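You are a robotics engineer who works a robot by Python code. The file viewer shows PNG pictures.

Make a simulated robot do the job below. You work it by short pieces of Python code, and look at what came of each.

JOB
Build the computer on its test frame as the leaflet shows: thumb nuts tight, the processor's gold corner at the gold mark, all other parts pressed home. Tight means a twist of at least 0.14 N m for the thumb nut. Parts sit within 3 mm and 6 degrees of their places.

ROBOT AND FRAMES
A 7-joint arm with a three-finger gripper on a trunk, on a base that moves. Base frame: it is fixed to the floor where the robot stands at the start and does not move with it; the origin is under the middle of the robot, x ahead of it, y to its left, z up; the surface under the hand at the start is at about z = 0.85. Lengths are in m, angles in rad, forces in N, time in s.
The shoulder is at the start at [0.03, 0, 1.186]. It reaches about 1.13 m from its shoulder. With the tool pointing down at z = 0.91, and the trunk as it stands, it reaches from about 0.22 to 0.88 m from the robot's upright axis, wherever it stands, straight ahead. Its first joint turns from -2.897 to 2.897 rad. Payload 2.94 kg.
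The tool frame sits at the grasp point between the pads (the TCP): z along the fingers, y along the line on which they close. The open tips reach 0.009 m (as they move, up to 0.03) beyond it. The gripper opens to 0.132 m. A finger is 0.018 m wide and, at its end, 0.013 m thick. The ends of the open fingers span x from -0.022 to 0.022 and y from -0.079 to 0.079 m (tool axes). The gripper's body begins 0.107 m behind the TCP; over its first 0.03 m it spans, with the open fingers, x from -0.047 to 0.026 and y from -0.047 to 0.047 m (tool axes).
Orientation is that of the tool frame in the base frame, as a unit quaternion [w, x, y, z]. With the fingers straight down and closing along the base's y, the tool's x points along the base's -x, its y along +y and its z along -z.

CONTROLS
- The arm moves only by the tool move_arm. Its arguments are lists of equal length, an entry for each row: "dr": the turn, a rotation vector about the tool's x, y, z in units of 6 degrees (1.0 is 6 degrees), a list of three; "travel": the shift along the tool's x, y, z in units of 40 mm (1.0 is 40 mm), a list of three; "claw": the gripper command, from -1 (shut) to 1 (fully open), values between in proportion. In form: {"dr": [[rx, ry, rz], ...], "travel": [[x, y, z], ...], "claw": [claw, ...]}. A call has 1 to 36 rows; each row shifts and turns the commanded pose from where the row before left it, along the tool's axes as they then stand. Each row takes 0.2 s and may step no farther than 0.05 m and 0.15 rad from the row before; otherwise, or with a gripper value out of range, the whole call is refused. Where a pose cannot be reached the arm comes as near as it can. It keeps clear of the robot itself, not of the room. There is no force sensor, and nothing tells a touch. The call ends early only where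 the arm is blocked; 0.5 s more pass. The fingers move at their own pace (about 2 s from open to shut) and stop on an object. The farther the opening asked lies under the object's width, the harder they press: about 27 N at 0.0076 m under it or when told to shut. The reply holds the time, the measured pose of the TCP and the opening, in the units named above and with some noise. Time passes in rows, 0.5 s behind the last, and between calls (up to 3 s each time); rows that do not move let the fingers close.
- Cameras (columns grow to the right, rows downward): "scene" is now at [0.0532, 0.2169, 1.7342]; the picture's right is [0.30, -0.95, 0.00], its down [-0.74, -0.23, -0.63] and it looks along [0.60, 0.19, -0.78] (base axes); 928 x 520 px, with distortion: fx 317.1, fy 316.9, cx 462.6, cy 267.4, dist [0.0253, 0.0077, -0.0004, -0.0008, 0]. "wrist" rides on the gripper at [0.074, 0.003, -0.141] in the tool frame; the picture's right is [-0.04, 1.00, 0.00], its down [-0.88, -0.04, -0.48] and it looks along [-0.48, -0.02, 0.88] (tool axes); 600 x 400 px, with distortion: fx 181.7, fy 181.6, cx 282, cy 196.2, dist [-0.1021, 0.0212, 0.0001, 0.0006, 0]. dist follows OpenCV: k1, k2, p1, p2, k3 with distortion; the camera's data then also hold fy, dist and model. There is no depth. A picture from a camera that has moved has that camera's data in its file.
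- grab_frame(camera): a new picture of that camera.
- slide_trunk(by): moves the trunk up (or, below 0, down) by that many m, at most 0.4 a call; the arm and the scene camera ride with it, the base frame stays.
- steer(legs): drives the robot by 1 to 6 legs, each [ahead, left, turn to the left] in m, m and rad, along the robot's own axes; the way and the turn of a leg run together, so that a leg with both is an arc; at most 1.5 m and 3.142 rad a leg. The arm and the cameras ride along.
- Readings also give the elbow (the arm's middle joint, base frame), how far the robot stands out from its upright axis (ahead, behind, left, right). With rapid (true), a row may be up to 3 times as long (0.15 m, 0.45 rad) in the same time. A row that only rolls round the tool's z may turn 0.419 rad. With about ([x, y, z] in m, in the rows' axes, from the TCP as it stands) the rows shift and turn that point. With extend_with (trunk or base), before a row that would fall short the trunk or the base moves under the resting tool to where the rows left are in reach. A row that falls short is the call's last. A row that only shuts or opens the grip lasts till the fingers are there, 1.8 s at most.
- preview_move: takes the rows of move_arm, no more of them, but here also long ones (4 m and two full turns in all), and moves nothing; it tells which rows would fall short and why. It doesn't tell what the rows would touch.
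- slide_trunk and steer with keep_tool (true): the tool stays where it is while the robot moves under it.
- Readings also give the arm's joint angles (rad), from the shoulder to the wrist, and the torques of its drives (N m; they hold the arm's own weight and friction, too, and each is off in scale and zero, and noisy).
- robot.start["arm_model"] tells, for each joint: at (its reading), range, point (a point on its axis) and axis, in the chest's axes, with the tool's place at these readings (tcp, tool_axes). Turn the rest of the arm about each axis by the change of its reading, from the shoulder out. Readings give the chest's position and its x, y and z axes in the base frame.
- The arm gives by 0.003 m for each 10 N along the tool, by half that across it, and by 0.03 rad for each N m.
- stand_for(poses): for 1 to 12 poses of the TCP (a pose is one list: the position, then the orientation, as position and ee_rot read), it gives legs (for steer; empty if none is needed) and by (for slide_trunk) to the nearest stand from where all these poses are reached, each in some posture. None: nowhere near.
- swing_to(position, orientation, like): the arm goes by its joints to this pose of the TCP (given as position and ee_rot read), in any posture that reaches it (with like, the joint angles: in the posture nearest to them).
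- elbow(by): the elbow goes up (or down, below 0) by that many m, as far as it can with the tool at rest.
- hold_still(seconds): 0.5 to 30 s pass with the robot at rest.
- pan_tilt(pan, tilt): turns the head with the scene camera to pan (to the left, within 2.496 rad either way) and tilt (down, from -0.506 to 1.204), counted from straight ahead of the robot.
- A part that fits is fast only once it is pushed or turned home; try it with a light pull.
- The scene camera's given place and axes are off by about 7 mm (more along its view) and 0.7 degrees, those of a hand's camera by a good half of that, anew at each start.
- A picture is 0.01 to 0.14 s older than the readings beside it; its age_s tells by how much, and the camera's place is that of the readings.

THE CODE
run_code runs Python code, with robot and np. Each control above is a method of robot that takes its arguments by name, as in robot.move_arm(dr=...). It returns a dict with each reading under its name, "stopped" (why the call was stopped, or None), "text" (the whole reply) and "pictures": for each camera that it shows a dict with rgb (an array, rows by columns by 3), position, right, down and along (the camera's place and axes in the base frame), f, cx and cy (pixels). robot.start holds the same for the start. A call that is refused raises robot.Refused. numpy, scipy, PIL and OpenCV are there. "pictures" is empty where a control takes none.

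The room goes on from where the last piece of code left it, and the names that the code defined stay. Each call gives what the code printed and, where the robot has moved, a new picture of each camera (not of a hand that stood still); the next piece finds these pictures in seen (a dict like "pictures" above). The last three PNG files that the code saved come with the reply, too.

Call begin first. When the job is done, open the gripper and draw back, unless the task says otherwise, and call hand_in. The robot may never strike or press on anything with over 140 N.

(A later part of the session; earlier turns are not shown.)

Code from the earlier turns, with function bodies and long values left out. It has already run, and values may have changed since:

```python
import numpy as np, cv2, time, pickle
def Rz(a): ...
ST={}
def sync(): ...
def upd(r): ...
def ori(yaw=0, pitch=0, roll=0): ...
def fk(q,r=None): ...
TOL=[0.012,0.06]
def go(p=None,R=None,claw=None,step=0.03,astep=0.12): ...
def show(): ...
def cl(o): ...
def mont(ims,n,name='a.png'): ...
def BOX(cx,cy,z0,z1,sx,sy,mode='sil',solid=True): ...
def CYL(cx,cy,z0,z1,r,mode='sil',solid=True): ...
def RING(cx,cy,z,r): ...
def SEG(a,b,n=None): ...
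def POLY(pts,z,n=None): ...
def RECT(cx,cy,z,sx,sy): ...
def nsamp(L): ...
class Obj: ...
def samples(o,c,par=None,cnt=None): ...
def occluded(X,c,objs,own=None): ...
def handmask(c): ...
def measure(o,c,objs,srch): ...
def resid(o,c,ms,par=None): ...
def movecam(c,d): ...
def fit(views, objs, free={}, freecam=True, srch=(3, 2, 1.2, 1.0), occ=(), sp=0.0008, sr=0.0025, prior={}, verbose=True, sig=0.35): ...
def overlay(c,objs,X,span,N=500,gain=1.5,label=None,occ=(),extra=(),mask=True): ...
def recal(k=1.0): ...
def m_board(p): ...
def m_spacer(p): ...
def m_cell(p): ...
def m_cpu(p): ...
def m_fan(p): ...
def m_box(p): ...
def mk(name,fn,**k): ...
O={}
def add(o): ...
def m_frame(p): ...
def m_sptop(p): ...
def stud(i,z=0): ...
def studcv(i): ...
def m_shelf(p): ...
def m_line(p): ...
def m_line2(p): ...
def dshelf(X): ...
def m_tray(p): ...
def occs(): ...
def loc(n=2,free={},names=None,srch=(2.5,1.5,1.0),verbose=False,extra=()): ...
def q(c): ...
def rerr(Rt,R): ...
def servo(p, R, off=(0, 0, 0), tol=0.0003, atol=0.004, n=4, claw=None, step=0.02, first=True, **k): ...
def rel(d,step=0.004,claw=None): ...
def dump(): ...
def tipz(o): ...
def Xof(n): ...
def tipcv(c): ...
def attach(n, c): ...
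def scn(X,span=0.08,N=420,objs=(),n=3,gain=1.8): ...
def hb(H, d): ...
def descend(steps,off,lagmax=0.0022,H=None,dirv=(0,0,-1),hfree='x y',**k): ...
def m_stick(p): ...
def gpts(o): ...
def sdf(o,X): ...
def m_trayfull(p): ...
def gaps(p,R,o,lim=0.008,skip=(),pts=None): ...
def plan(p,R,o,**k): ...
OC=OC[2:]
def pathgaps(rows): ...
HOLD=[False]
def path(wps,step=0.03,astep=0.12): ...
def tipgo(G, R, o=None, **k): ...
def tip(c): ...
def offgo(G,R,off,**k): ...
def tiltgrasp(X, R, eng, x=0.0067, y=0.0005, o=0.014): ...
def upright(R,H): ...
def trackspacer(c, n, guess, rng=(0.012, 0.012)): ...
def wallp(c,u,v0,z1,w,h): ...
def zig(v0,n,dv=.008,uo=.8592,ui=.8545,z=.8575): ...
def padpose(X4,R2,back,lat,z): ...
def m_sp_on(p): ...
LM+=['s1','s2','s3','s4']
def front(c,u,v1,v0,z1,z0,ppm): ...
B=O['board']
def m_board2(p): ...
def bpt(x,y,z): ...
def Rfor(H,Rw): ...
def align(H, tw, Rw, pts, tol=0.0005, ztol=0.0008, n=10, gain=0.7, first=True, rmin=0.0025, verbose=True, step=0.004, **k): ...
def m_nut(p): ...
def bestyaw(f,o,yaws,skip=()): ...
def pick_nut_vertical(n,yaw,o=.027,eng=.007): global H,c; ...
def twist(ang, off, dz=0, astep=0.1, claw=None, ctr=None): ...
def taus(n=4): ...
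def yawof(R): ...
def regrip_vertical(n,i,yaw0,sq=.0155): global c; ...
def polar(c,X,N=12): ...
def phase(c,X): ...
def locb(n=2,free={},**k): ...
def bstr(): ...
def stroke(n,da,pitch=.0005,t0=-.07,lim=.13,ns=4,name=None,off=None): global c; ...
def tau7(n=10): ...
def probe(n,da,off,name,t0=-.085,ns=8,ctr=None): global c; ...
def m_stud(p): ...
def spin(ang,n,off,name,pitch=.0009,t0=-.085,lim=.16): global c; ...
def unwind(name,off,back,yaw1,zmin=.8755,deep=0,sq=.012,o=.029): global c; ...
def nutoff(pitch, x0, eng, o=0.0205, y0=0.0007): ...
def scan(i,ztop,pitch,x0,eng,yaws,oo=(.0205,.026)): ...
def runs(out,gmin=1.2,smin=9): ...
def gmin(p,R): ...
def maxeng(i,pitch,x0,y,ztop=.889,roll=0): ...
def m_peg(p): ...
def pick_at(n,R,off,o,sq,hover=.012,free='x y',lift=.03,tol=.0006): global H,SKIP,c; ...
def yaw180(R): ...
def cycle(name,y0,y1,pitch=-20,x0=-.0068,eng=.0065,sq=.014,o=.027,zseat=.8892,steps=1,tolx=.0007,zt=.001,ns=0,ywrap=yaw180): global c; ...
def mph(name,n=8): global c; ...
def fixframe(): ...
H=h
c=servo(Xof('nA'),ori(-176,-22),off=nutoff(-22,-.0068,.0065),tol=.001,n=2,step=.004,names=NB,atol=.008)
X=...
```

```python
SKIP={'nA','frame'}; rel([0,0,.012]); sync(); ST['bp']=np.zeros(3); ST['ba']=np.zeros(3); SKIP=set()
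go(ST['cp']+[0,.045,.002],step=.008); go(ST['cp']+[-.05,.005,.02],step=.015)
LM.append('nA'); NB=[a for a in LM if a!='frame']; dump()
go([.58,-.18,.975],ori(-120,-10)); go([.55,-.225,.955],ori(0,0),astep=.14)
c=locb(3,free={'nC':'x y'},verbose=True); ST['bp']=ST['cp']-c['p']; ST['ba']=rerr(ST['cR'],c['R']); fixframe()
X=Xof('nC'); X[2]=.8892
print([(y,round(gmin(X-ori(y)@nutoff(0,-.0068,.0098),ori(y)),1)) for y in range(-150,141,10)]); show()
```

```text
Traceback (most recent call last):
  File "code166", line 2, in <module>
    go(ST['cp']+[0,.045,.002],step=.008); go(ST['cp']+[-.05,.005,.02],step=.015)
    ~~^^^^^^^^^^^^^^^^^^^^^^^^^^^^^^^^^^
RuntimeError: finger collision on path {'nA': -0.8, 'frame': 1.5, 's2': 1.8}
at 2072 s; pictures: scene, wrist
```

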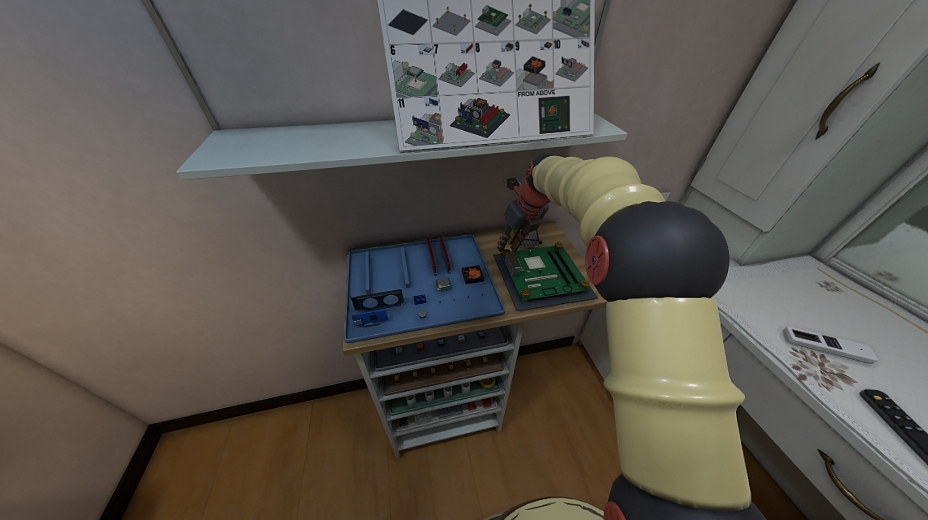

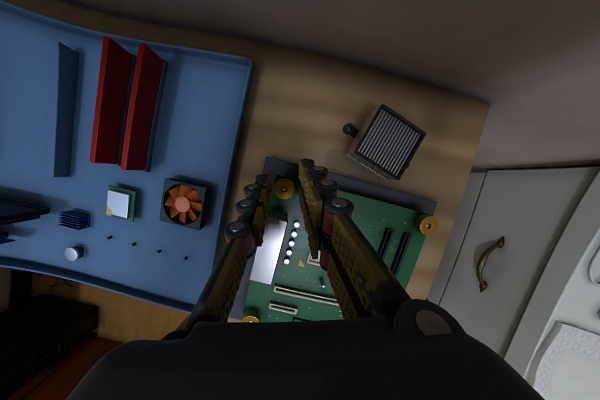

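```python
rel([0,0,.005]); show()
go(ST['cp']+[0,.045,0],step=.008); go(ST['cp']+[-.05,.005,.02],step=.015)
LM.append('nA'); NB=[a for a in LM if a!='frame']; dump()
go([.58,-.18,.975],ori(-120,-10)); go([.55,-.225,.955],ori(0,0),astep=.14)
c=locb(3,free={'nC':'x y'},verbose=True); ST['bp']=ST['cp']-c['p']; ST['ba']=rerr(ST['cR'],c['R']); fixframe()
X=Xof('nC'); X[2]=.8892
print([(y,round(gmin(X-ori(y)@nutoff(0,-.0068,.0098),ori(y)),1)) for y in range(-150,141,10)]); show()
```

```text
p [ 0.7078 -0.2272  0.9313] err mm [-0.6  2.8  2.1] rot [0. 0. 0.] open 0.0268 q [0.2  0.17 0.58 1.18 0.22 0.89 2.54] clr 0.016
board x=625.95(0.17) y=-309.43(0.18) rz=-0.44(0.09)d n 362 med 0.16
nC x=544.98(0.23) y=-226.44(0.27) n 44 med 0.13
[(-150, np.float64(0.9)), (-140, np.float64(2.0)), (-130, np.float64(1.5)), (-120, np.float64(1.7)), (-110, np.float64(-0.1)), (-100, np.float64(-1.7)), (-90, np.float64(1.8)), (-80, np.float64(3.8)), (-70, np.float64(3.8)), (-60, np.float64(3.8)), (-50, np.float64(3.8)), (-40, np.float64(3.8)), (-30, np.float64(3.8)), (-20, np.float64(3.8)), (-10, np.float64(3.8)), (0, np.float64(3.8)), (10, np.float64(3.8)), (20, np.float64(3.8)), (30, np.float64(3.8)), (40, np.float64(1.5)), (50, np.float64(0.5)), (60, np.float64(0.6)), (70, np.float64(-1.2)), (80, np.float64(-2.4)), (90, np.float64(1.2)), (100, np.float64(3.8)), (110, np.float64(3.8)), (120, np.float64(3.8)), (130, np.float64(3.8)), (140, np.float64(3.8))]
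p [ 0.5486 -0.2242  0.9562] err mm [-1.4  0.8  1.2] rot [ 0.006 -0.001 -0.   ] open 0.0268 q [ 0.17 -0.04  0.62  1.32  0.    1.24 -0.18] clr 0.077
at 2082 s; pictures: scene, wrist
```

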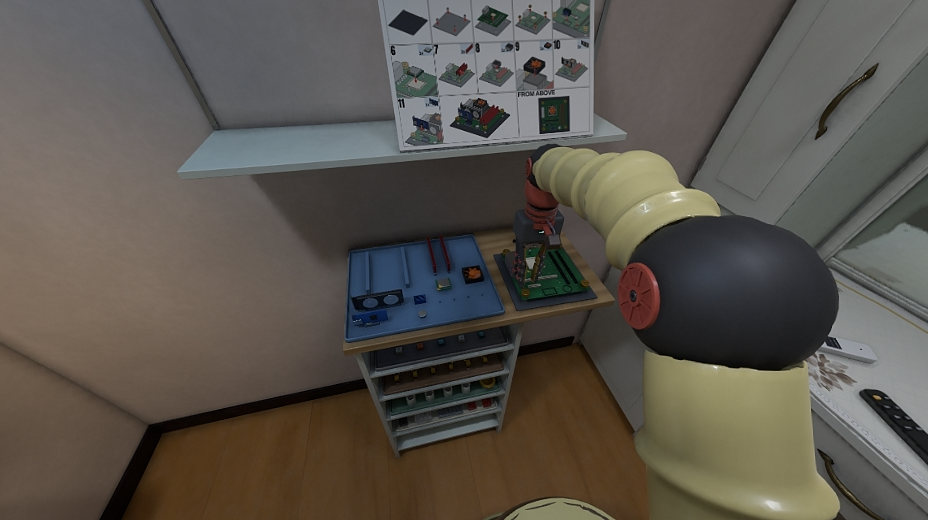

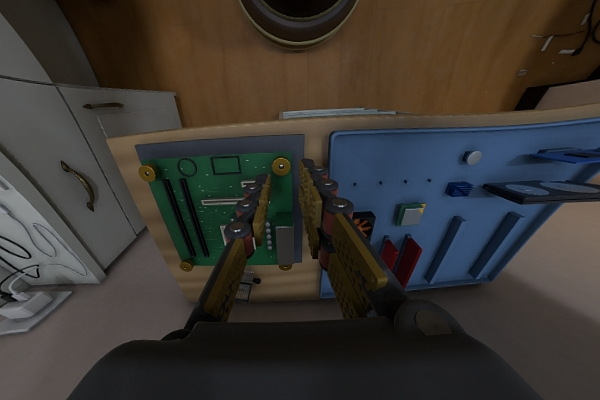

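```python
r=upd(robot.elbow(by=-0.12)); show(); sync(); c=locb(2); ST['bp']=ST['cp']-c['p']; ST['ba']=rerr(ST['cR'],c['R'])
N=O['nC']; N.par['z']=.8892; N.par['r']=.0106; O['nD'].par['r']=.0106; O['nD'].par['z']=.8893; off=nutoff(0,-.0068,.0098); SKIP={'nC','frame'}
c=servo(Xof('nC')+[0,0,.016],ori(15),off=off,tol=.0008,n=2,step=.01,names=NB)
offgo(Xof('nC'),ori(15),off,step=.004)
T=cycle('nC',15,-45,pitch=0,sq=0,o=.0265,eng=.0098,x0=-.0068,ns=1,steps=12,zseat=.89,tolx=.0006,zt=.0008,ywrap=yawof)
go(claw=cl(.028)); HOLD[0]=False; print(mph('nC'))
```

```text
p [ 0.5484 -0.2241  0.9567] err mm [-1.6  0.9  1.7] rot [ 0.003 -0.003 -0.002] open 0.0268 q [ 0.17 -0.38  1.48  0.51  0.    1.52 -0.17] clr 0.077
  servo [-0.08 -0.31  0.56] [-0.6  5.7  5.6] sd [0.09 0.11 0.12]
nC it1 e[-0.4  0.1  0.1] ph 20(0.12) ih 5 | y 10 t [0.12 0.16] o 21.6 ph 21(0.11) ih 11 d[1.  0.  0.1]
       y 5 t [0.18 0.14] o 21.9 ph 21(0.11) ih 16 d[ 0.3 -0.1  0.1]
       y 1 t [0.15 0.14] o 21.9 ph 20(0.15) ih 20 d[ 0.5 -0.   0. ]
       y -5 t [-0.03 -0.02] o 21.7 ph 18(0.12) ih 23 d[ 0.5 -0.1 -0.1]
       y -10 t [-0.06 -0.02] o 21.5 ph 18(0.20) ih 28 d[-0.4 -0.4 -0.1]
       y -15 t [-0.04  0.03] o 20.5 ph 19(0.13) ih 4 d[-0.7 -0.3 -0.2]
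       y -19 t [0.29 0.11] o 20.5 ph 17(0.13) ih 7 d[-0.8 -0.  -0.2]
       y -25 t [0.26 0.06] o 20.7 ph 19(0.12) ih 13 d[-0.8  0.  -0.2]
       y -29 t [0.15 0.16] o 21.2 ph 22(0.08) ih 21 d[-0.2  0.3 -0.3]
       y -35 t [0.2  0.08] o 21.7 ph 16(0.07) ih 21 d[-0.5  0.2 -0.3]
       y -40 t [0.16 0.03] o 21.9 ph 21(0.13) ih 0 d[-0.4  0.2 -0.3]
       y -45 t [-0.08  0.05] o 21.9 ph 17(0.12) ih 2 d[-0.4  0.1 -0.7]
       B 626.4 -308.7 -0.24 tot 60
(np.float64(10.3), np.float64(0.04))
at 2102 s; pictures: scene, wrist
```

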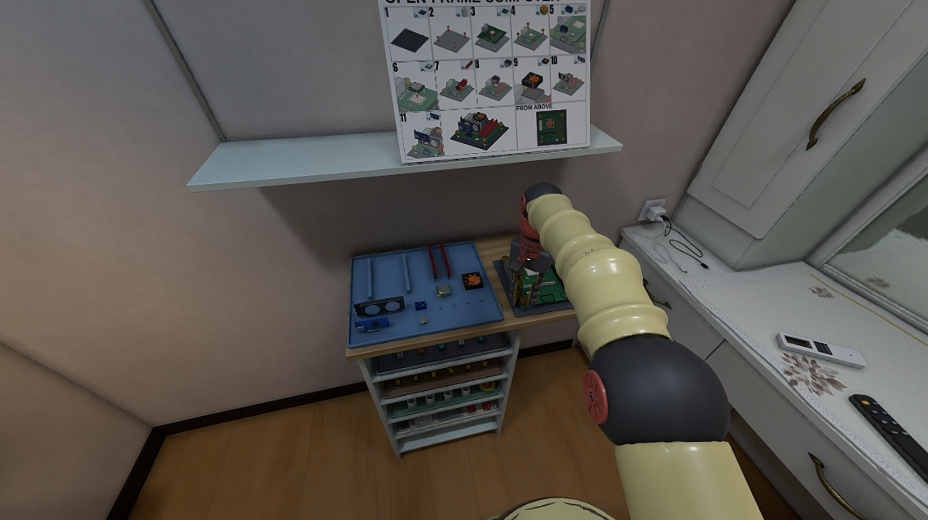

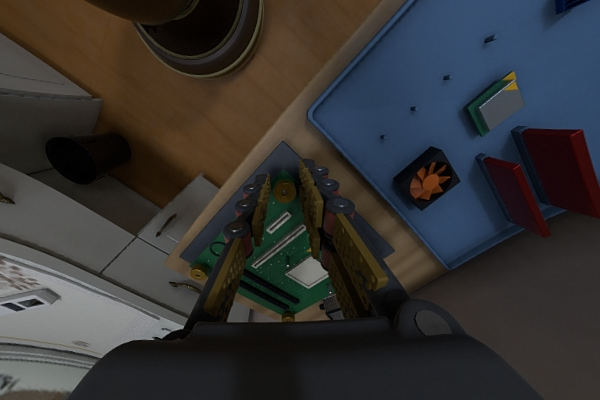

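```python
rel([0,0,.014]); SKIP=set(); rel([0,0,.03],step=.015)
sync(); ST['bp']=np.zeros(3); ST['ba']=np.zeros(3)
X=Xof('chip'); V=[]
go([.58,-.10,.975],ori(0,0),claw=cl(.05))
for y,d in ((0,[-.01,0,0]),(91,[0,-.01,0]),(91,[-.04,0,0])):
    tipgo(X+[0,0,.055]+np.array(d),ori(y),astep=.14); V.append(loc(4,names=NB))
fit(V,[O[k] for k in NB],{'chip':'x y z rz sx sy','cell':'x y z r'},srch=(2,1.2,1),sp=.0007,sr=.0025,occ=OC)
mont([overlay(v,[O[k] for k in NB],X+[-.025,0,-.005],.11,N=600) for v in V],3); show()
```

```text
cell x=548.15(0.17) y=41.39(0.21) z=864.12(0.92) r=9.64(0.10) n 74 med 0.09
chip x=598.04(0.16) y=42.23(0.18) z=867.05(0.61) rz=1.47(0.58)d sx=17.21(0.21) sy=30.01(0.25) n 166 med 0.16
p [0.5603 0.0441 0.9519] err mm [ 2.   2.1 -0.8] rot [-0.004 -0.005 -0.004] open 0.0501 q [-0.31 -0.22  1.28  0.62 -0.    1.46 -1.28] clr 0.061
at 2112 s; pictures: scene, wrist, a.png
```

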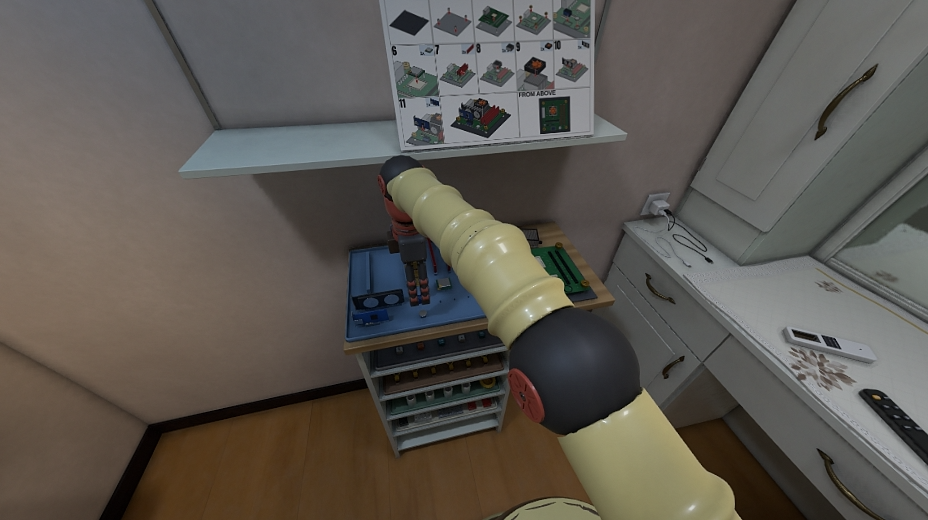

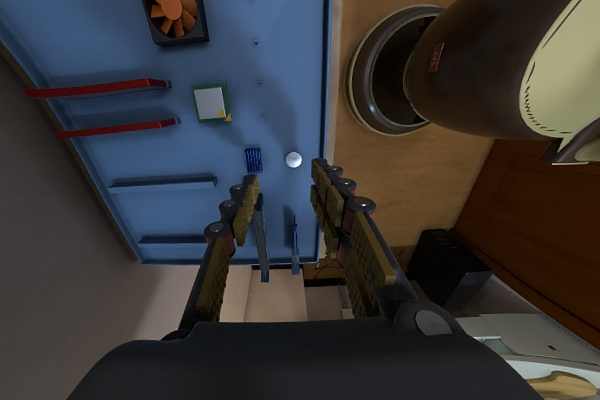

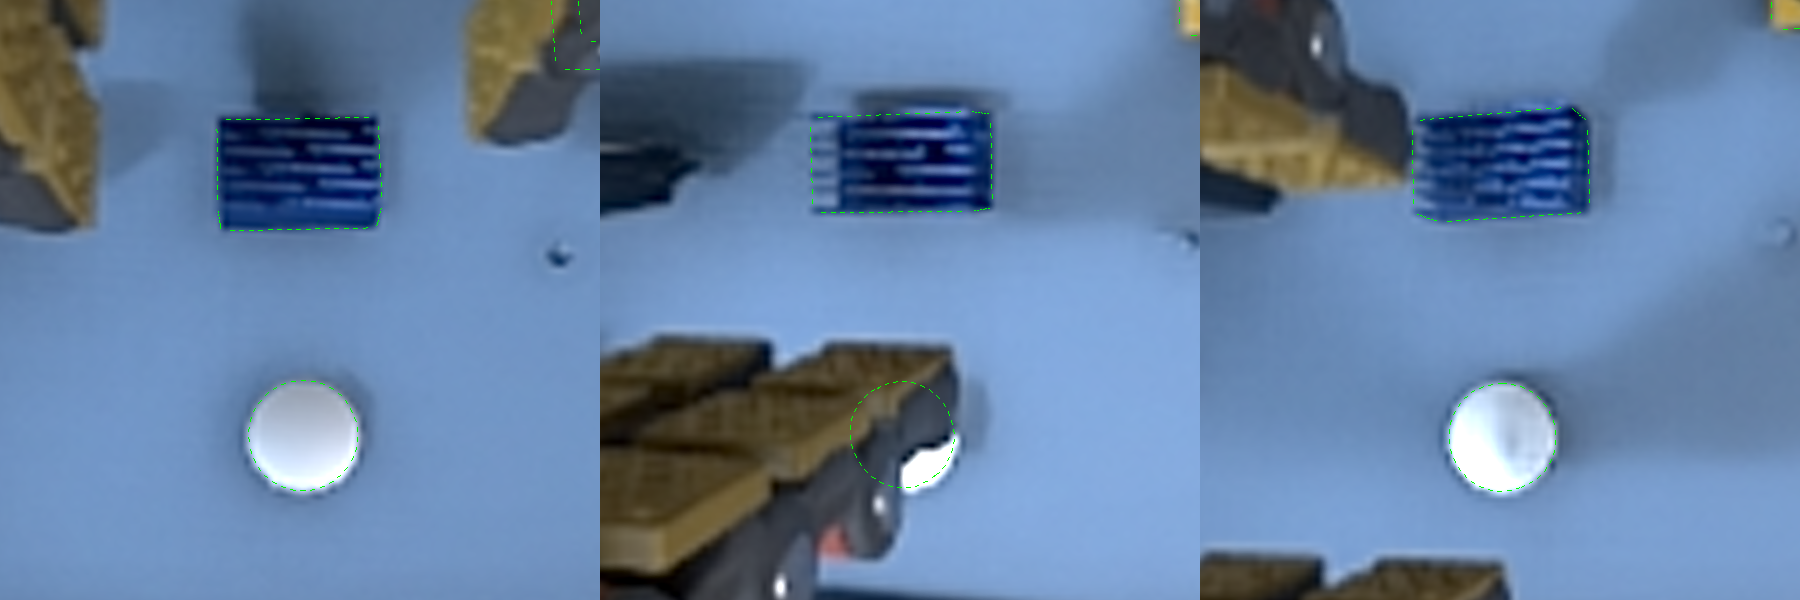

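```python
O['chip'].par.update(sx=.0176,rz=np.radians(1.25)); O['cell'].par['r']=.0098
off=np.array([0,.0007,tipz(.018)-.009]); R=ori(91.25)
plan(Xof('chip')-R@off,R,.028)
pick_at('chip',R,off,.028,.008,hover=.015,free='x y')
print(H); show()
mont([overlay(c,[H],H.wpose(c)[0],.06,N=500,extra=tipcv(c))],1)
```

```text
gaps {'floor': 4.5, 'table': 7.3, 'chip': 4.5} shelf 0.036 q [-0.29 -0.06  1.28  0.55  0.    1.38 -1.31]
chip x=598.48(0.16) y=42.00(0.24) n 58 med 0.22
  servo [-2.72 -2.61 -0.1 ] [4.1 2.  8.4] sd [0.11 0.1  0.29]
chip x=598.86(0.17) y=42.26(0.25) n 58 med 0.29
  servo [0.56 0.   0.15] [3.2 2.  8.5] sd [0.11 0.11 0.32]
  servo [-0.06 -0.05 -0.81] [-4.7  2.  -0.7] sd [0.08 0.09 0.24]
  servo [-0.22 -0.22  0.23] [-4.6  2.9 -0.5] sd [0.09 0.09 0.24]
  servo [ 0.02 -0.44  0.15] [ 4.9  0.7 -1.1] sd [0.09 0.08 0.24]
{'floor': 4.3, 'table': 7.1, 'chip': 4.5}
p [0.5984 0.0408 0.8875] err mm [ 1.2  1.4 -0. ] rot [-0.007 -0.003 -0.006] open 0.0181 q [-0.29 -0.09  1.29  0.56 -0.    1.38 -1.31] clr 0.036
chip_h x=0.25 y=0.24 z=20.96 rx=0.00d ry=0.00d rz=0.00d h=13.88 sx=17.60 sy=30.01
chip_h x=0.38(0.21) y=0.41(0.30) n 22 med 0.20
chip_h x=0.40(0.22) y=0.58(0.25) n 18 med 0.13
chip_h x=0.40 y=0.58 z=20.96 rx=0.00d ry=0.00d rz=0.00d h=13.88 sx=17.60 sy=30.01
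p [0.5983 0.0413 0.9247] err mm [ 1.1  1.9 -0.8] rot [-0.007 -0.003 -0.006] open 0.0181 q [-0.29 -0.09  1.26  0.52 -0.    1.45 -1.31] clr 0.022
at 2120 s; pictures: scene, wrist, a.png
```

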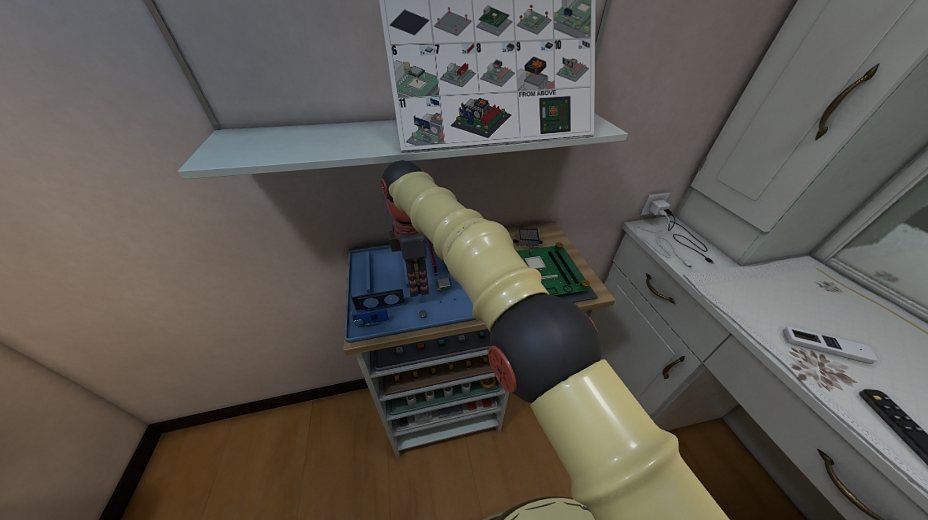

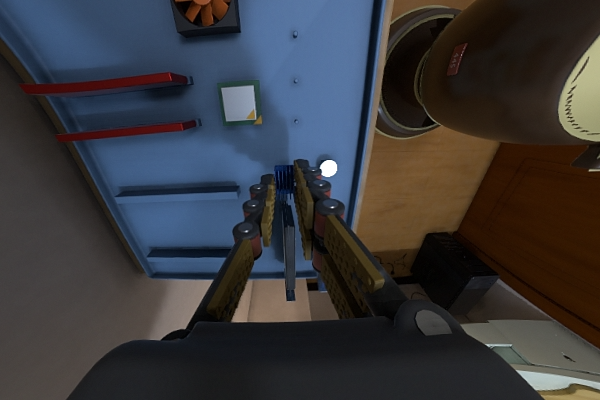

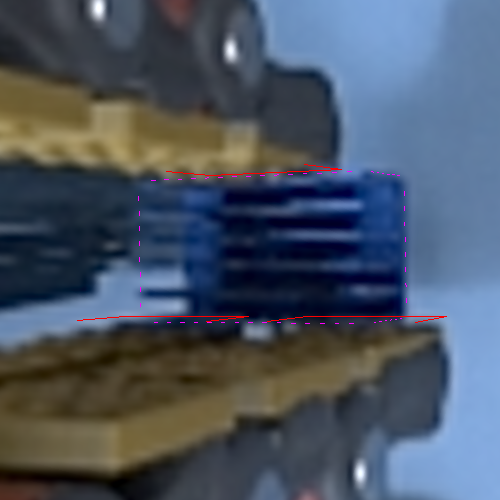

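```python
NB=[a for a in LM if a!='frame']
Rb=Rz(B.par['rz']); R=Rfor(H,Rb); off=hb(H,0)
Xh=bpt(B.par['cx'],B.par['cy'],0)
offgo([.56,-.05,.93],R,off)
V=[]
for d,y in (((0,.04,.045),0),((0,.035,.035),0)):
    offgo(Xh+np.array(d),R,off); V.append(locb(5))
fixframe()
def m_hold(p): return RECT(0,0,p['h'],p['sx'],p['sy'])+RECT(0,0,p['h'],p['ix'],p['iy'])
Xh=bpt(B.par['cx'],B.par['cy'],0); print(Xh,bstr())
HO=mk('hold',m_hold,x=Xh[0]*1000,y=Xh[1]*1000,z=875.3,rz=np.degrees(B.par['rz']),h=2.4,sx=22.9,sy=34.8,ix=19,iy=31)
fit(V,[HO],{'hold':'x y sx sy ix iy'},freecam=False,srch=(1.2,.8,.7),occ=[H])
mont([overlay(v,[HO,H],Xh,.06,N=600,gain=2) for v in V],2)
```

```text
[ 0.5444 -0.2936  0.8753] B 626.2 -309.0 -0.23
hold x=544.22(0.06) y=-293.77(0.10) sx=22.05(0.18) sy=34.44(0.26) ix=18.53(0.19) iy=30.39(0.28) n 202 med 0.13
at 2125 s; pictures: scene, wrist, a.png
```

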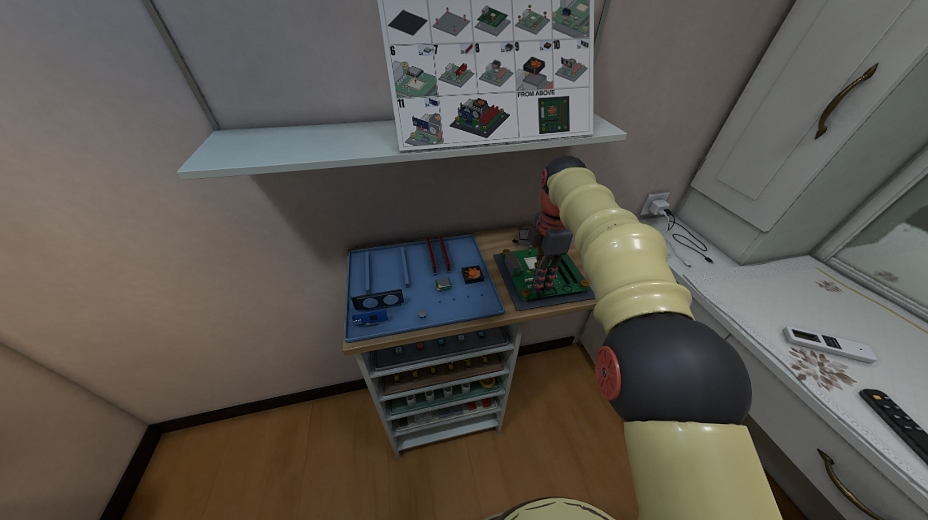

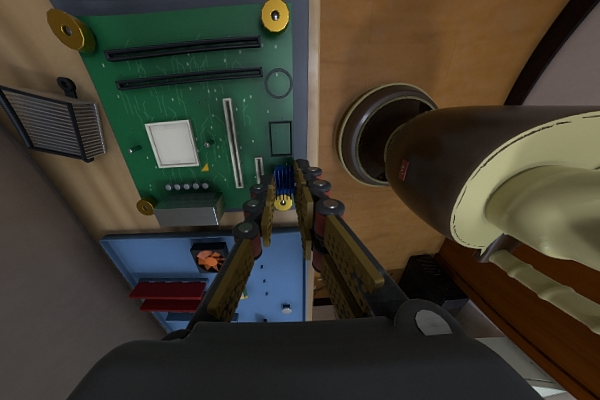

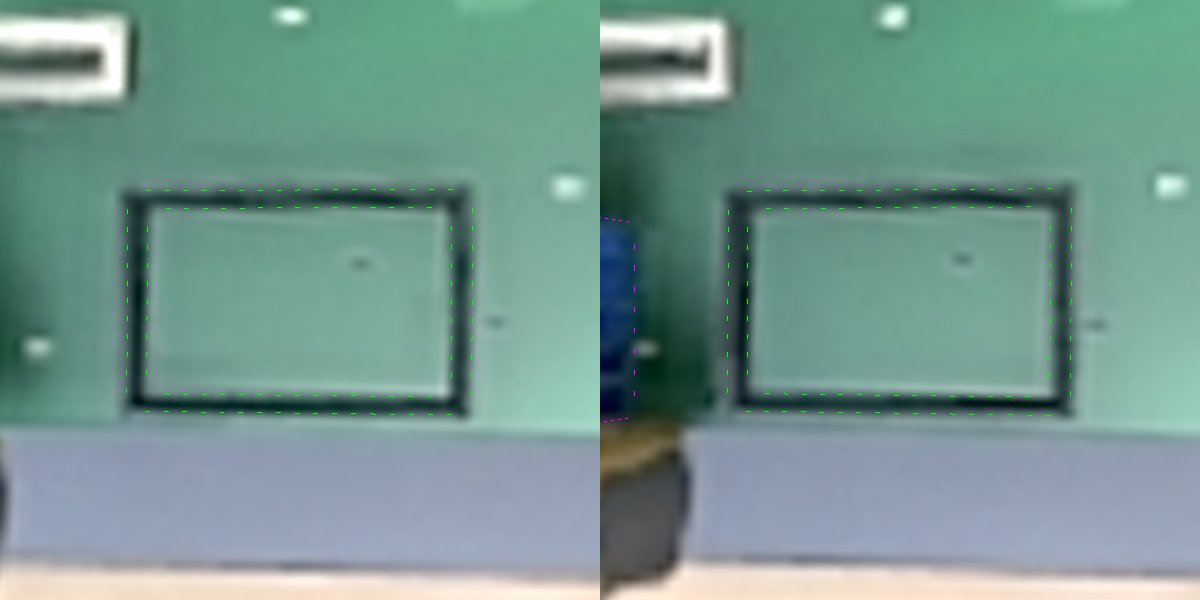

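```python
Xh=HO.pose()[0]; tw=Xh+[0,0,.014+.0042]
PTS=[[a*.009,b*.015,-.014] for a in(-1,1) for b in(-1,1)]
offgo(tw+[0,0,.008],R,off,step=.01)
c=loc(5,names=NB); h=H.copy(); fit([c],[h],{h.name:'x y'},freecam=False,srch=(2,1.2,1)); print(H)
c=align(H,tw,Rz(B.par['rz']),PTS,tol=.0003,ztol=.0008,n=8,names=NB)
mont([overlay(c,[HO,H],Xh+[0,0,.007],.06,N=600,gain=2)],1)
```

```text
chip_h x=0.08(0.25) y=0.65(0.25) n 20 med 0.17
chip_h x=0.40 y=0.58 z=20.96 rx=0.00d ry=0.00d rz=0.00d h=13.88 sx=17.60 sy=30.01
  align [ 2.62  1.63 -0.8 ] [-3.2 -8.3 -3. ] max xy 3.14 z 0.92
  align [ 0.02  0.09 -0.21] [-1.2 -1.8 -3.2] max xy 0.13 z 0.25
at 2127 s; pictures: scene, wrist, a.png
```

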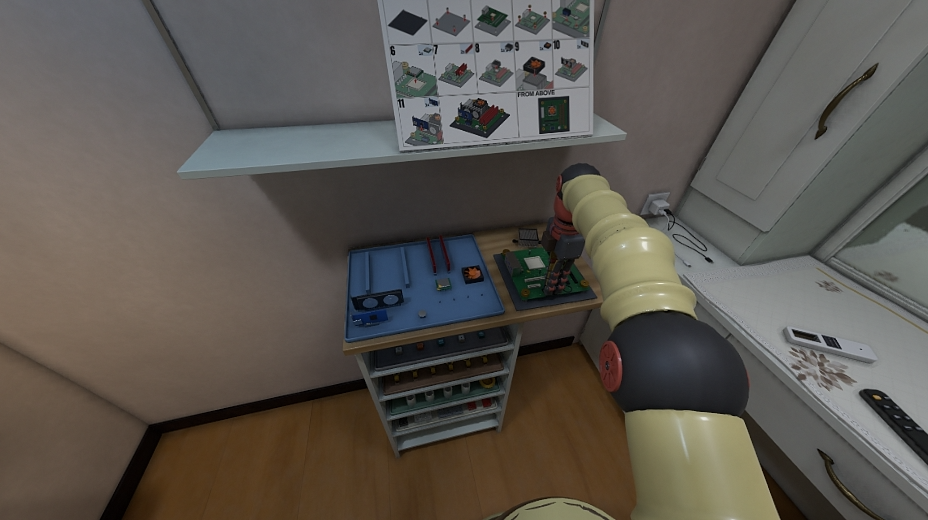

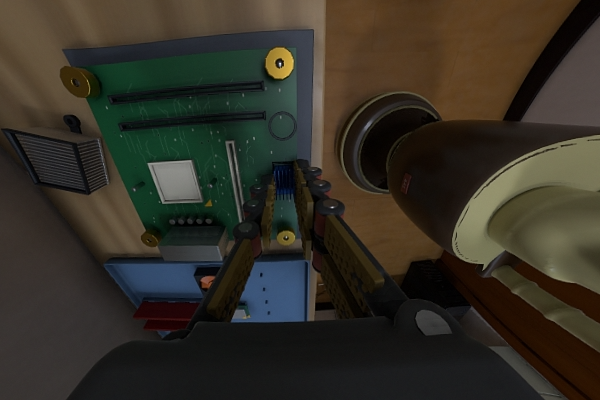

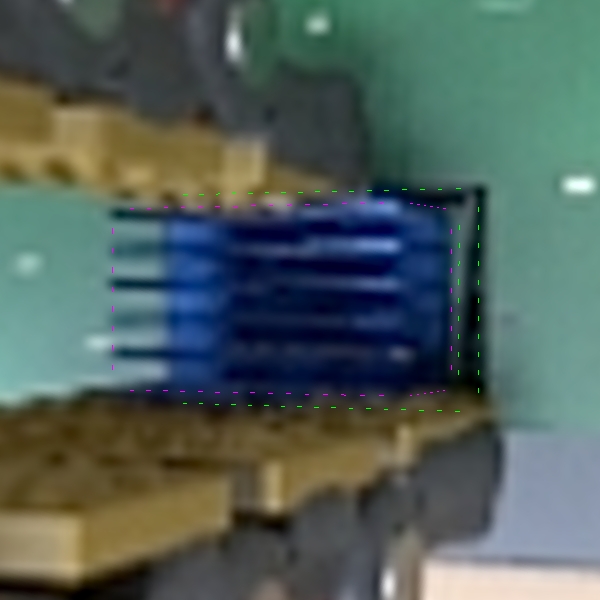

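```python
c,ok=descend([.001]*7,hb(H,.014),lagmax=.0018,H=H,names=NB)
print(ok)
mont([overlay(c,[HO,H],Xh+[0,0,.007],.06,N=600,gain=2)],1)
```

```text
[ 544.09 -293.67  879.04] lag 0.33 dtau [ 1.  -0.4 -0.1] o 0.0181 [-0.14  0.07]
[ 544.22 -293.52  877.89] lag 0.18 dtau [0.4 0.3 0.1] o 0.0181 [-0.13  0.29]
[ 544.17 -294.14  877.3 ] lag 0.59 dtau [ 0.9 -0.6  0.2] o 0.0181 [-0.51  0.16]
[ 544.88 -293.98  875.84] lag 0.12 dtau [0.2 0.1 0. ] o 0.0181 [-0.68  0.82]
[ 544.88 -293.97  875.78] lag 1.07 dtau [-0.6  0.5  0.2] o 0.0181 [-0.55  0.79]
[ 544.79 -293.96  875.49] lag 1.78 dtau [2.4 1.6 0.9] o 0.0181 [0.22 0.88]
[ 544.39 -293.56  875.58] lag 2.87 dtau [3.3 2.7 1.9] o 0.0181 [-0.74  0.81]
False
at 2131 s; pictures: scene, wrist, a.png
```

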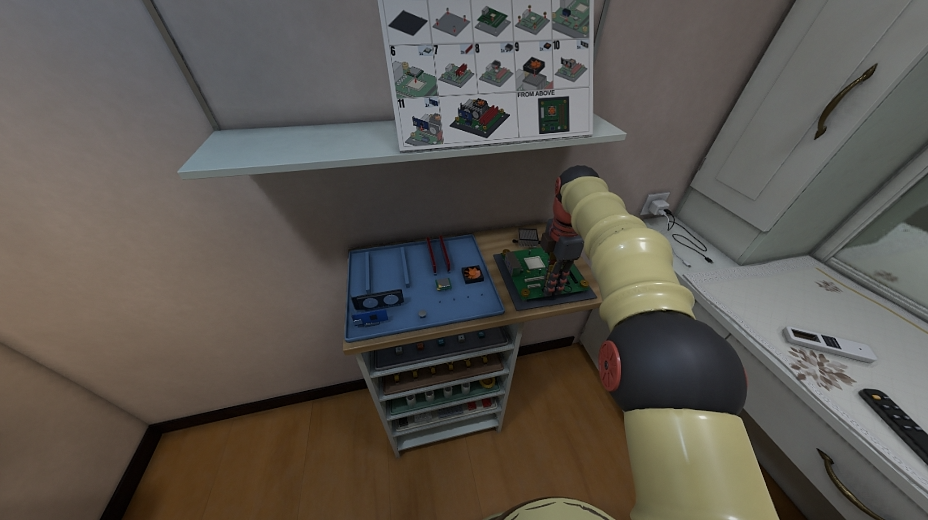

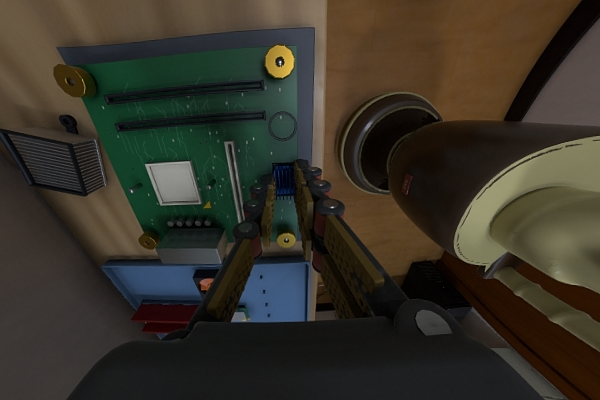

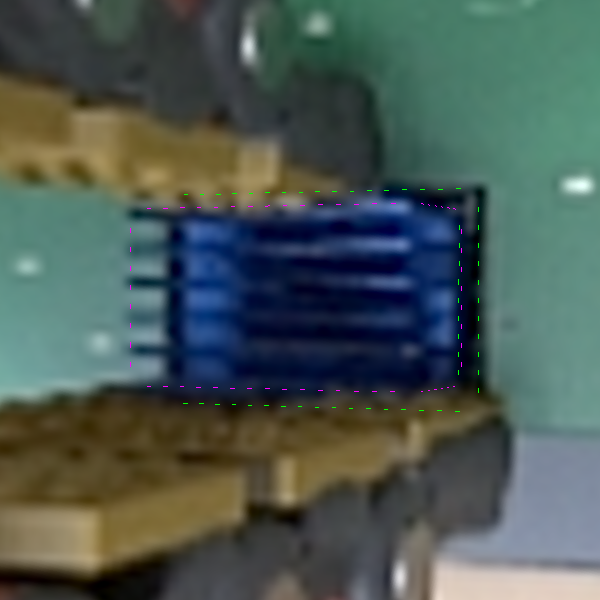

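```python
src='''
def fz(T,T0):
    # force on the tool's tip from the change of the drives' torques (least squares)
    pts,axs,t,Rt=fk(ST['q']); tp=t+Rt@[0,0,.03]; J=np.cross(axs,tp-pts); w=np.array([1,1,1,1.5,4,4,0])
    return -np.linalg.lstsq(J*w[:,None],(T-T0)*w,rcond=None)[0]
def push(steps,off,T0=None,H=None,hfree='x y',dirv=(0,0,-1),n=2,**k):
    global c
    T0=ST['tau'].copy() if T0 is None else T0; tot=0
    for d in steps:
        rel(np.array(dirv)*d,step=.003); tot+=d; T=ST['tau'].copy(); h=H.copy() if H else None
        c=loc(n,free={h.name:hfree},extra=[h],**k) if H else loc(n,**k)
        print('cmd %.1f'%(tot*1000),np.round((c['p']+c['R']@off)*1000,2),'F',np.round(fz(T,T0),1),'o',ST['open'],np.round(np.array([h.par[a]-H.par[a] for a in hfree.split()])*1000,2) if H else '')
    return c
'''
open('lib28.py','w').write(src); exec(src)
TOL[0]=.025
T0=ST['tau'].copy()
c=push([.0015]*4,hb(H,.014),T0,H,names=NB)
c=push([-.003,-.003,-.003,-.002,-.001,-.001],hb(H,.014),T0,H,names=NB)
```

```text
cmd 1.5 [ 544.42 -293.54  875.54] F [-1.1  0.3  4.4] o 0.0181 [-0.69  0.18]
cmd 3.0 [ 544.43 -293.54  875.54] F [-1.   0.4  5.1] o 0.0181 [-0.73  0.12]
cmd 4.5 [ 544.42 -293.54  875.57] F [-2.  -0.   8.2] o 0.0181 [-0.72  0.1 ]
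cmd 6.0 [ 544.43 -293.56  875.6 ] F [-3.   0.5 11.1] o 0.0181 [-0.74  0.34]
cmd -3.0 [ 544.43 -293.58  875.66] F [-4.   0.2  4.8] o 0.0181 [-0.72  0.67]
cmd -6.0 [ 544.43 -293.56  875.68] F [-4.2  0.3  1.5] o 0.0181 [-0.69  0.87]
cmd -9.0 [ 544.48 -293.56  875.53] F [-3.4  2.  -3.5] o 0.0181 [-0.75  0.83]
cmd -11.0 [ 544.46 -293.53  875.52] F [-1.2  0.  -9.3] o 0.0181 [-0.68  0.63]
cmd -12.0 [ 544.47 -293.54  875.48] F [ -0.3   2.1 -11.4] o 0.0181 [-0.75  0.37]
cmd -13.0 [ 544.11 -294.57  880.51] F [ 2.   0.3 -5. ] o 0.0181 [-0.17  0.13]
at 2135 s; pictures: scene, wrist
```

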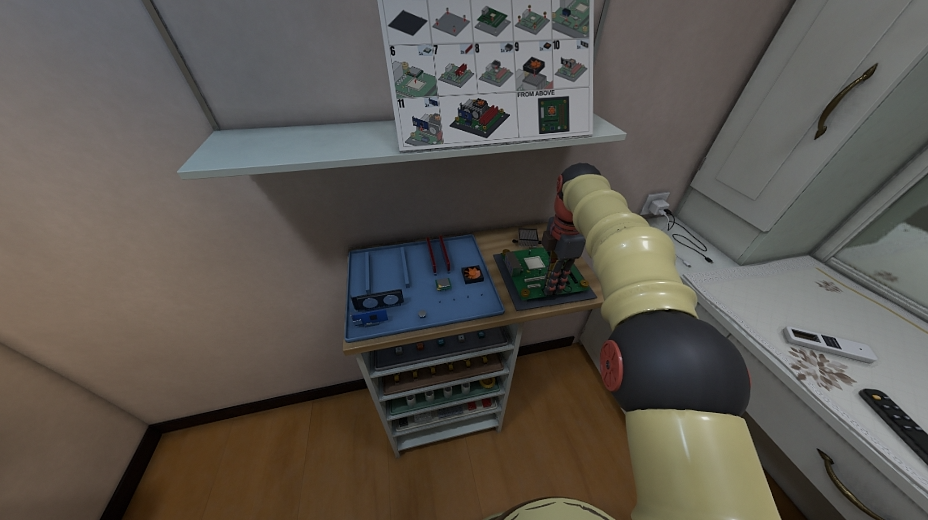

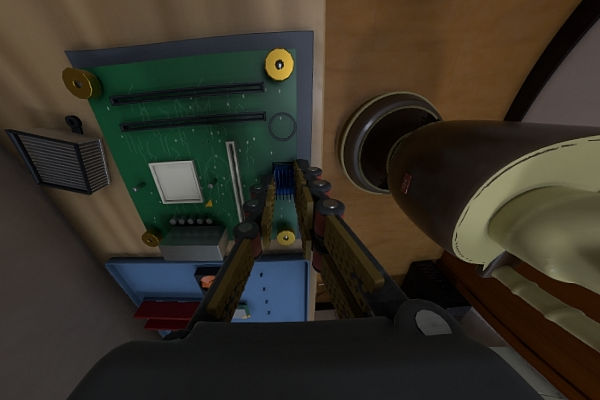

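```python
c=locb(3); print(bstr())
c=align(H,tw,Rz(B.par['rz']),PTS,tol=.0004,ztol=.0008,n=8,first=False,names=NB); T0=taus(3)
c=push([.001]*5+[.0015]*6,hb(H,.014),T0,H,names=NB)
```

```text
B 626.3 -309.3 -0.31
  align [-0.    0.98 -0.94] [-1.1  1.3 -3.7] max xy 1.01 z 0.97
  align [-0.69 -0.18  0.04] [-1.2  0.2 -3.9] max xy 0.77 z 0.06
  align [-0.6  -0.31  0.91] [-1.1 -1.1  5.5] max xy 0.77 z 0.94
  align [ 0.18 -0.62  0.65] [-1.5  0.2  5.1] max xy 0.71 z 0.68
  align [ 0.51  0.25 -1.  ] [-1.  -1.7 -4.1] max xy 0.64 z 1.03
  align [-0.67  0.38 -0.08] [-1.4 -1.7 -3.8] max xy 0.84 z 0.12
  align [0.17 0.03 0.65] [-1.  -0.8 -3.7] max xy 0.24 z 0.67
cmd 1.0 [ 544.23 -293.7   878.04] F [0.2 0.2 0.6] o 0.0181 [-0.16  0.22]
cmd 2.0 [ 544.09 -293.39  876.26] F [ 1.9 -0.1  0.7] o 0.0181 [-0.28  0.06]
cmd 3.0 [ 544.08 -293.38  876.19] F [ 1.8 -0.7  1.7] o 0.0181 [-0.96 -0.16]
cmd 4.0 [ 544.08 -293.4   875.48] F [ 5.  -1.3  1.7] o 0.0181 [-0.53 -0.13]
cmd 5.0 [ 544.51 -293.76  875.61] F [ 3.2 -0.9  4.5] o 0.0181 [-0.74  0.1 ]
cmd 6.5 [ 544.52 -293.76  875.59] F [ 2.3 -0.9  6.8] o 0.0181 [-0.78  0.08]
cmd 8.0 [ 544.52 -293.74  875.6 ] F [ 2.  -0.6  8.4] o 0.0181 [-0.79  0.23]
cmd 9.5 [ 544.54 -293.75  875.54] F [ 0.9 -0.2 10.3] o 0.0181 [-0.72  0.24]
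cmd 11.0 [ 544.54 -293.76  875.57] F [ 0.1 -1.  13.8] o 0.0181 [-0.71  0.25]
cmd 12.5 [ 544.57 -293.75  875.49] F [-0.4 -0.6 15.8] o 0.0181 [-0.77  0.4 ]
cmd 14.0 [ 544.59 -293.75  875.5 ] F [-1.2 -0.6 18.6] o 0.0181 [-0.76  0.06]
at 2144 s; pictures: scene, wrist
```

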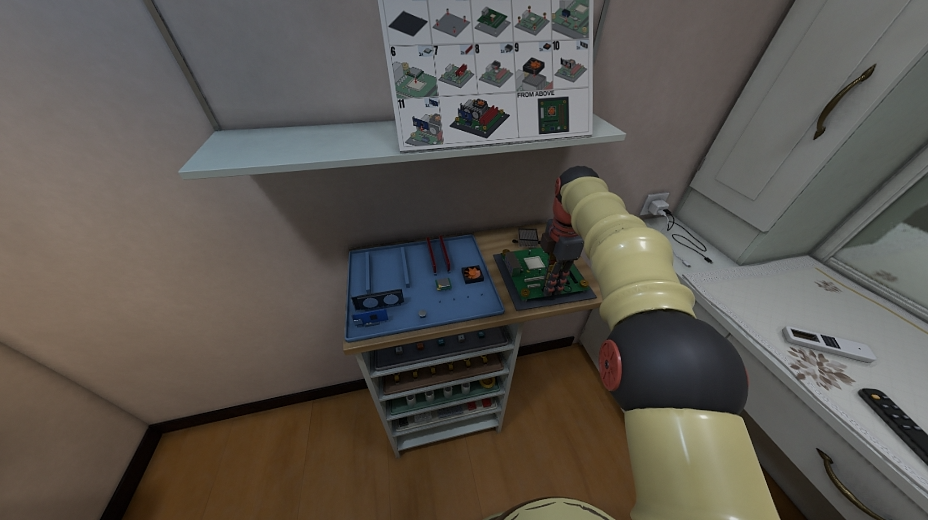

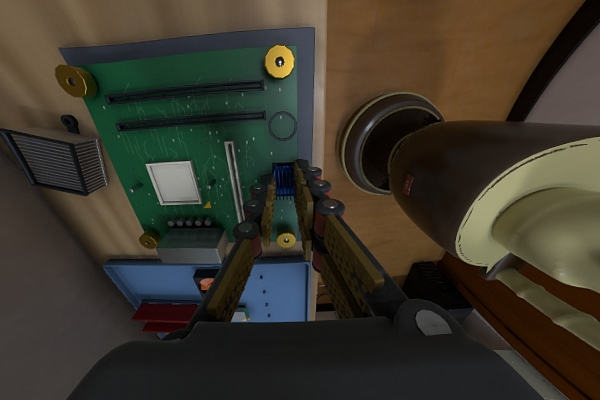

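```python
c=push([-.004,-.004,-.0025,-.0015],hb(H,.014),T0,H,names=NB)
c=push([.002],hb(H,.014),T0,H,names=NB)
t_,R_=H.wpose(c); O['chip'].par.update(x=t_[0],y=t_[1],z=.8893,rz=B.par['rz'])
SKIP={'chip'}; go(claw=cl(.03)); HOLD[0]=False; rel([0,0,.012]); SKIP=set(); rel([0,0,.03],step=.015); TOL[0]=.012
sync(); c=locb(4,free={'chip':'x y rz'},verbose=True); ST['bp']=ST['cp']-c['p']; ST['ba']=rerr(ST['cR'],c['R'])
mont([overlay(c,[HO,O['chip']],Xh+[0,0,.007],.07,N=600,gain=2)],1)
```

```text
cmd -4.0 [ 544.61 -293.72  875.5 ] F [-1.  -1.  10.6] o 0.0181 [-0.74  0.44]
cmd -8.0 [ 544.6  -293.74  875.41] F [ 1.9 -1.   5.3] o 0.0181 [-0.71  0.75]
cmd -10.5 [ 544.58 -293.75  875.42] F [ 2.8 -1.1  0.6] o 0.0181 [-0.68  0.82]
cmd -12.0 [ 544.58 -293.75  875.43] F [ 2.2 -0.3 -2. ] o 0.0181 [-0.76  0.41]
cmd 2.0 [ 544.6  -293.75  875.45] F [ 1.  -0.4 -0.8] o 0.0181 [-0.75  0.8 ]
board x=626.25(0.12) y=-309.27(0.11) rz=-0.21(0.06)d n 470 med 0.22
chip x=544.29(0.18) y=-296.28(0.25) rz=-1.63(0.84)d n 58 med 0.17
at 2149 s; pictures: scene, wrist, a.png
```

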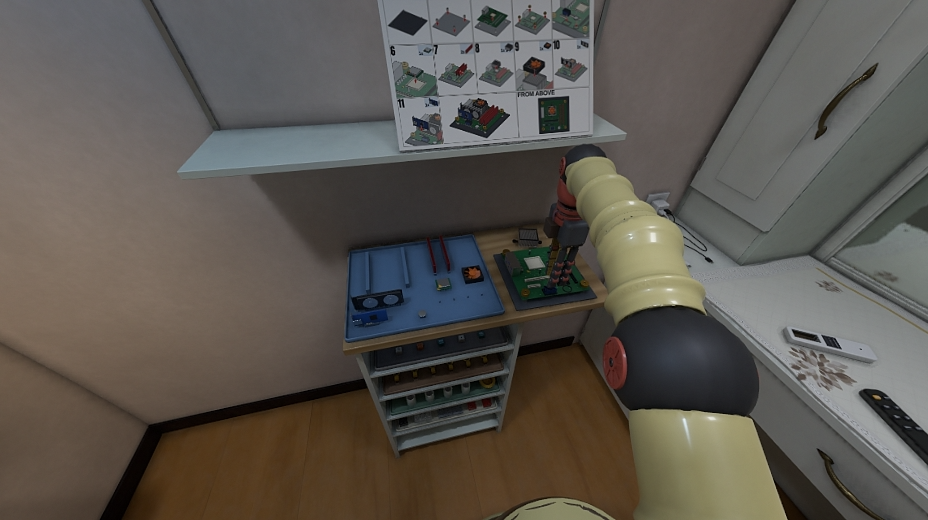

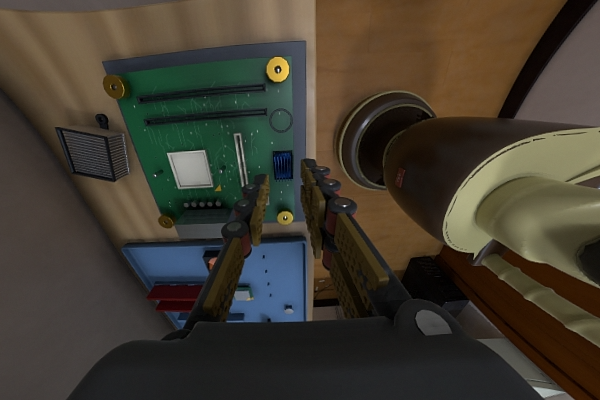

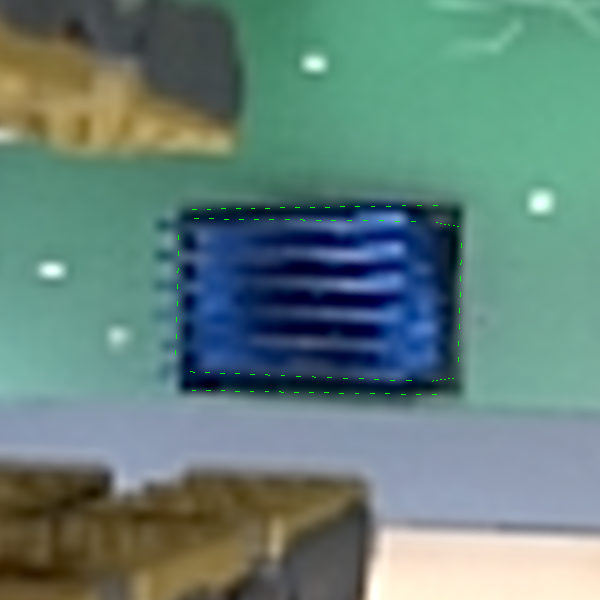

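```python
O['chip'].par.update(x=HO.par['x']+.0002,y=HO.par['y'],rz=B.par['rz'])
Xr=bpt(B.par['ex'],B.par['ey'],0); VR=[]
go(claw=cl(.06))
for y,p,d in ((90,0,[0,.04,.06]),(0,0,[.05,0,.06]),(0,25,[-.0,0,.05])):
    tipgo(Xr+np.array(d),ori(y,p),astep=.14); VR.append(locb(6))
def m_ring(p): return [RING(0,0,p['h'],p['ri']),CYL(0,0,0,p['h'],p['r'],'sil',False)]
RG=mk('ring',m_ring,x=Xr[0]*1000,y=Xr[1]*1000,z=875.3,h=1.8,r=12.3,ri=10.6)
fit(VR,[RG],{'ring':'x y r ri h'},freecam=False,srch=(1.2,.8,.7),occ=[O['chip'],O['nD'],B])
ims=[overlay(v,[RG],Xr,.045,N=450,gain=2) for v in VR]
X=Xof('cell'); VC=[]
go([.54,-.15,.965],ori(0,15))
for y,p,d in ((0,30,[-.005,0,.03]),(50,25,[-.005,-.005,.03]),(0,0,[.02,0,.04])):
    tipgo(X+np.array(d),ori(y,p),astep=.14); VC.append(loc(6,names=NB))
fit(VC,[O[k] for k in NB],{'cell':'x y z r h'},srch=(1.5,1,.8),sp=.0007,sr=.0025,occ=OC)
mont(ims+[overlay(v,[O['cell']],X,.045,N=450) for v in VC],3); show()
```

```text
ring x=544.14(0.09) y=-343.66(0.08) r=12.61(0.08) ri=10.01(0.09) h=0.75(0.28) n 233 med 0.12
cell x=547.80(0.24) y=40.99(0.16) z=864.67(0.42) r=9.74(0.11) h=0.54(0.46) n 119 med 0.09
p [0.5669 0.0386 0.9347] err mm [-0.6 -2.6  1.2] rot [-0.002 -0.005 -0.001] open 0.0601 q [-0.3  -0.17  1.19  0.77  0.    1.34  0.29] clr 0.053
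at 2163 s; pictures: scene, wrist, a.png
```

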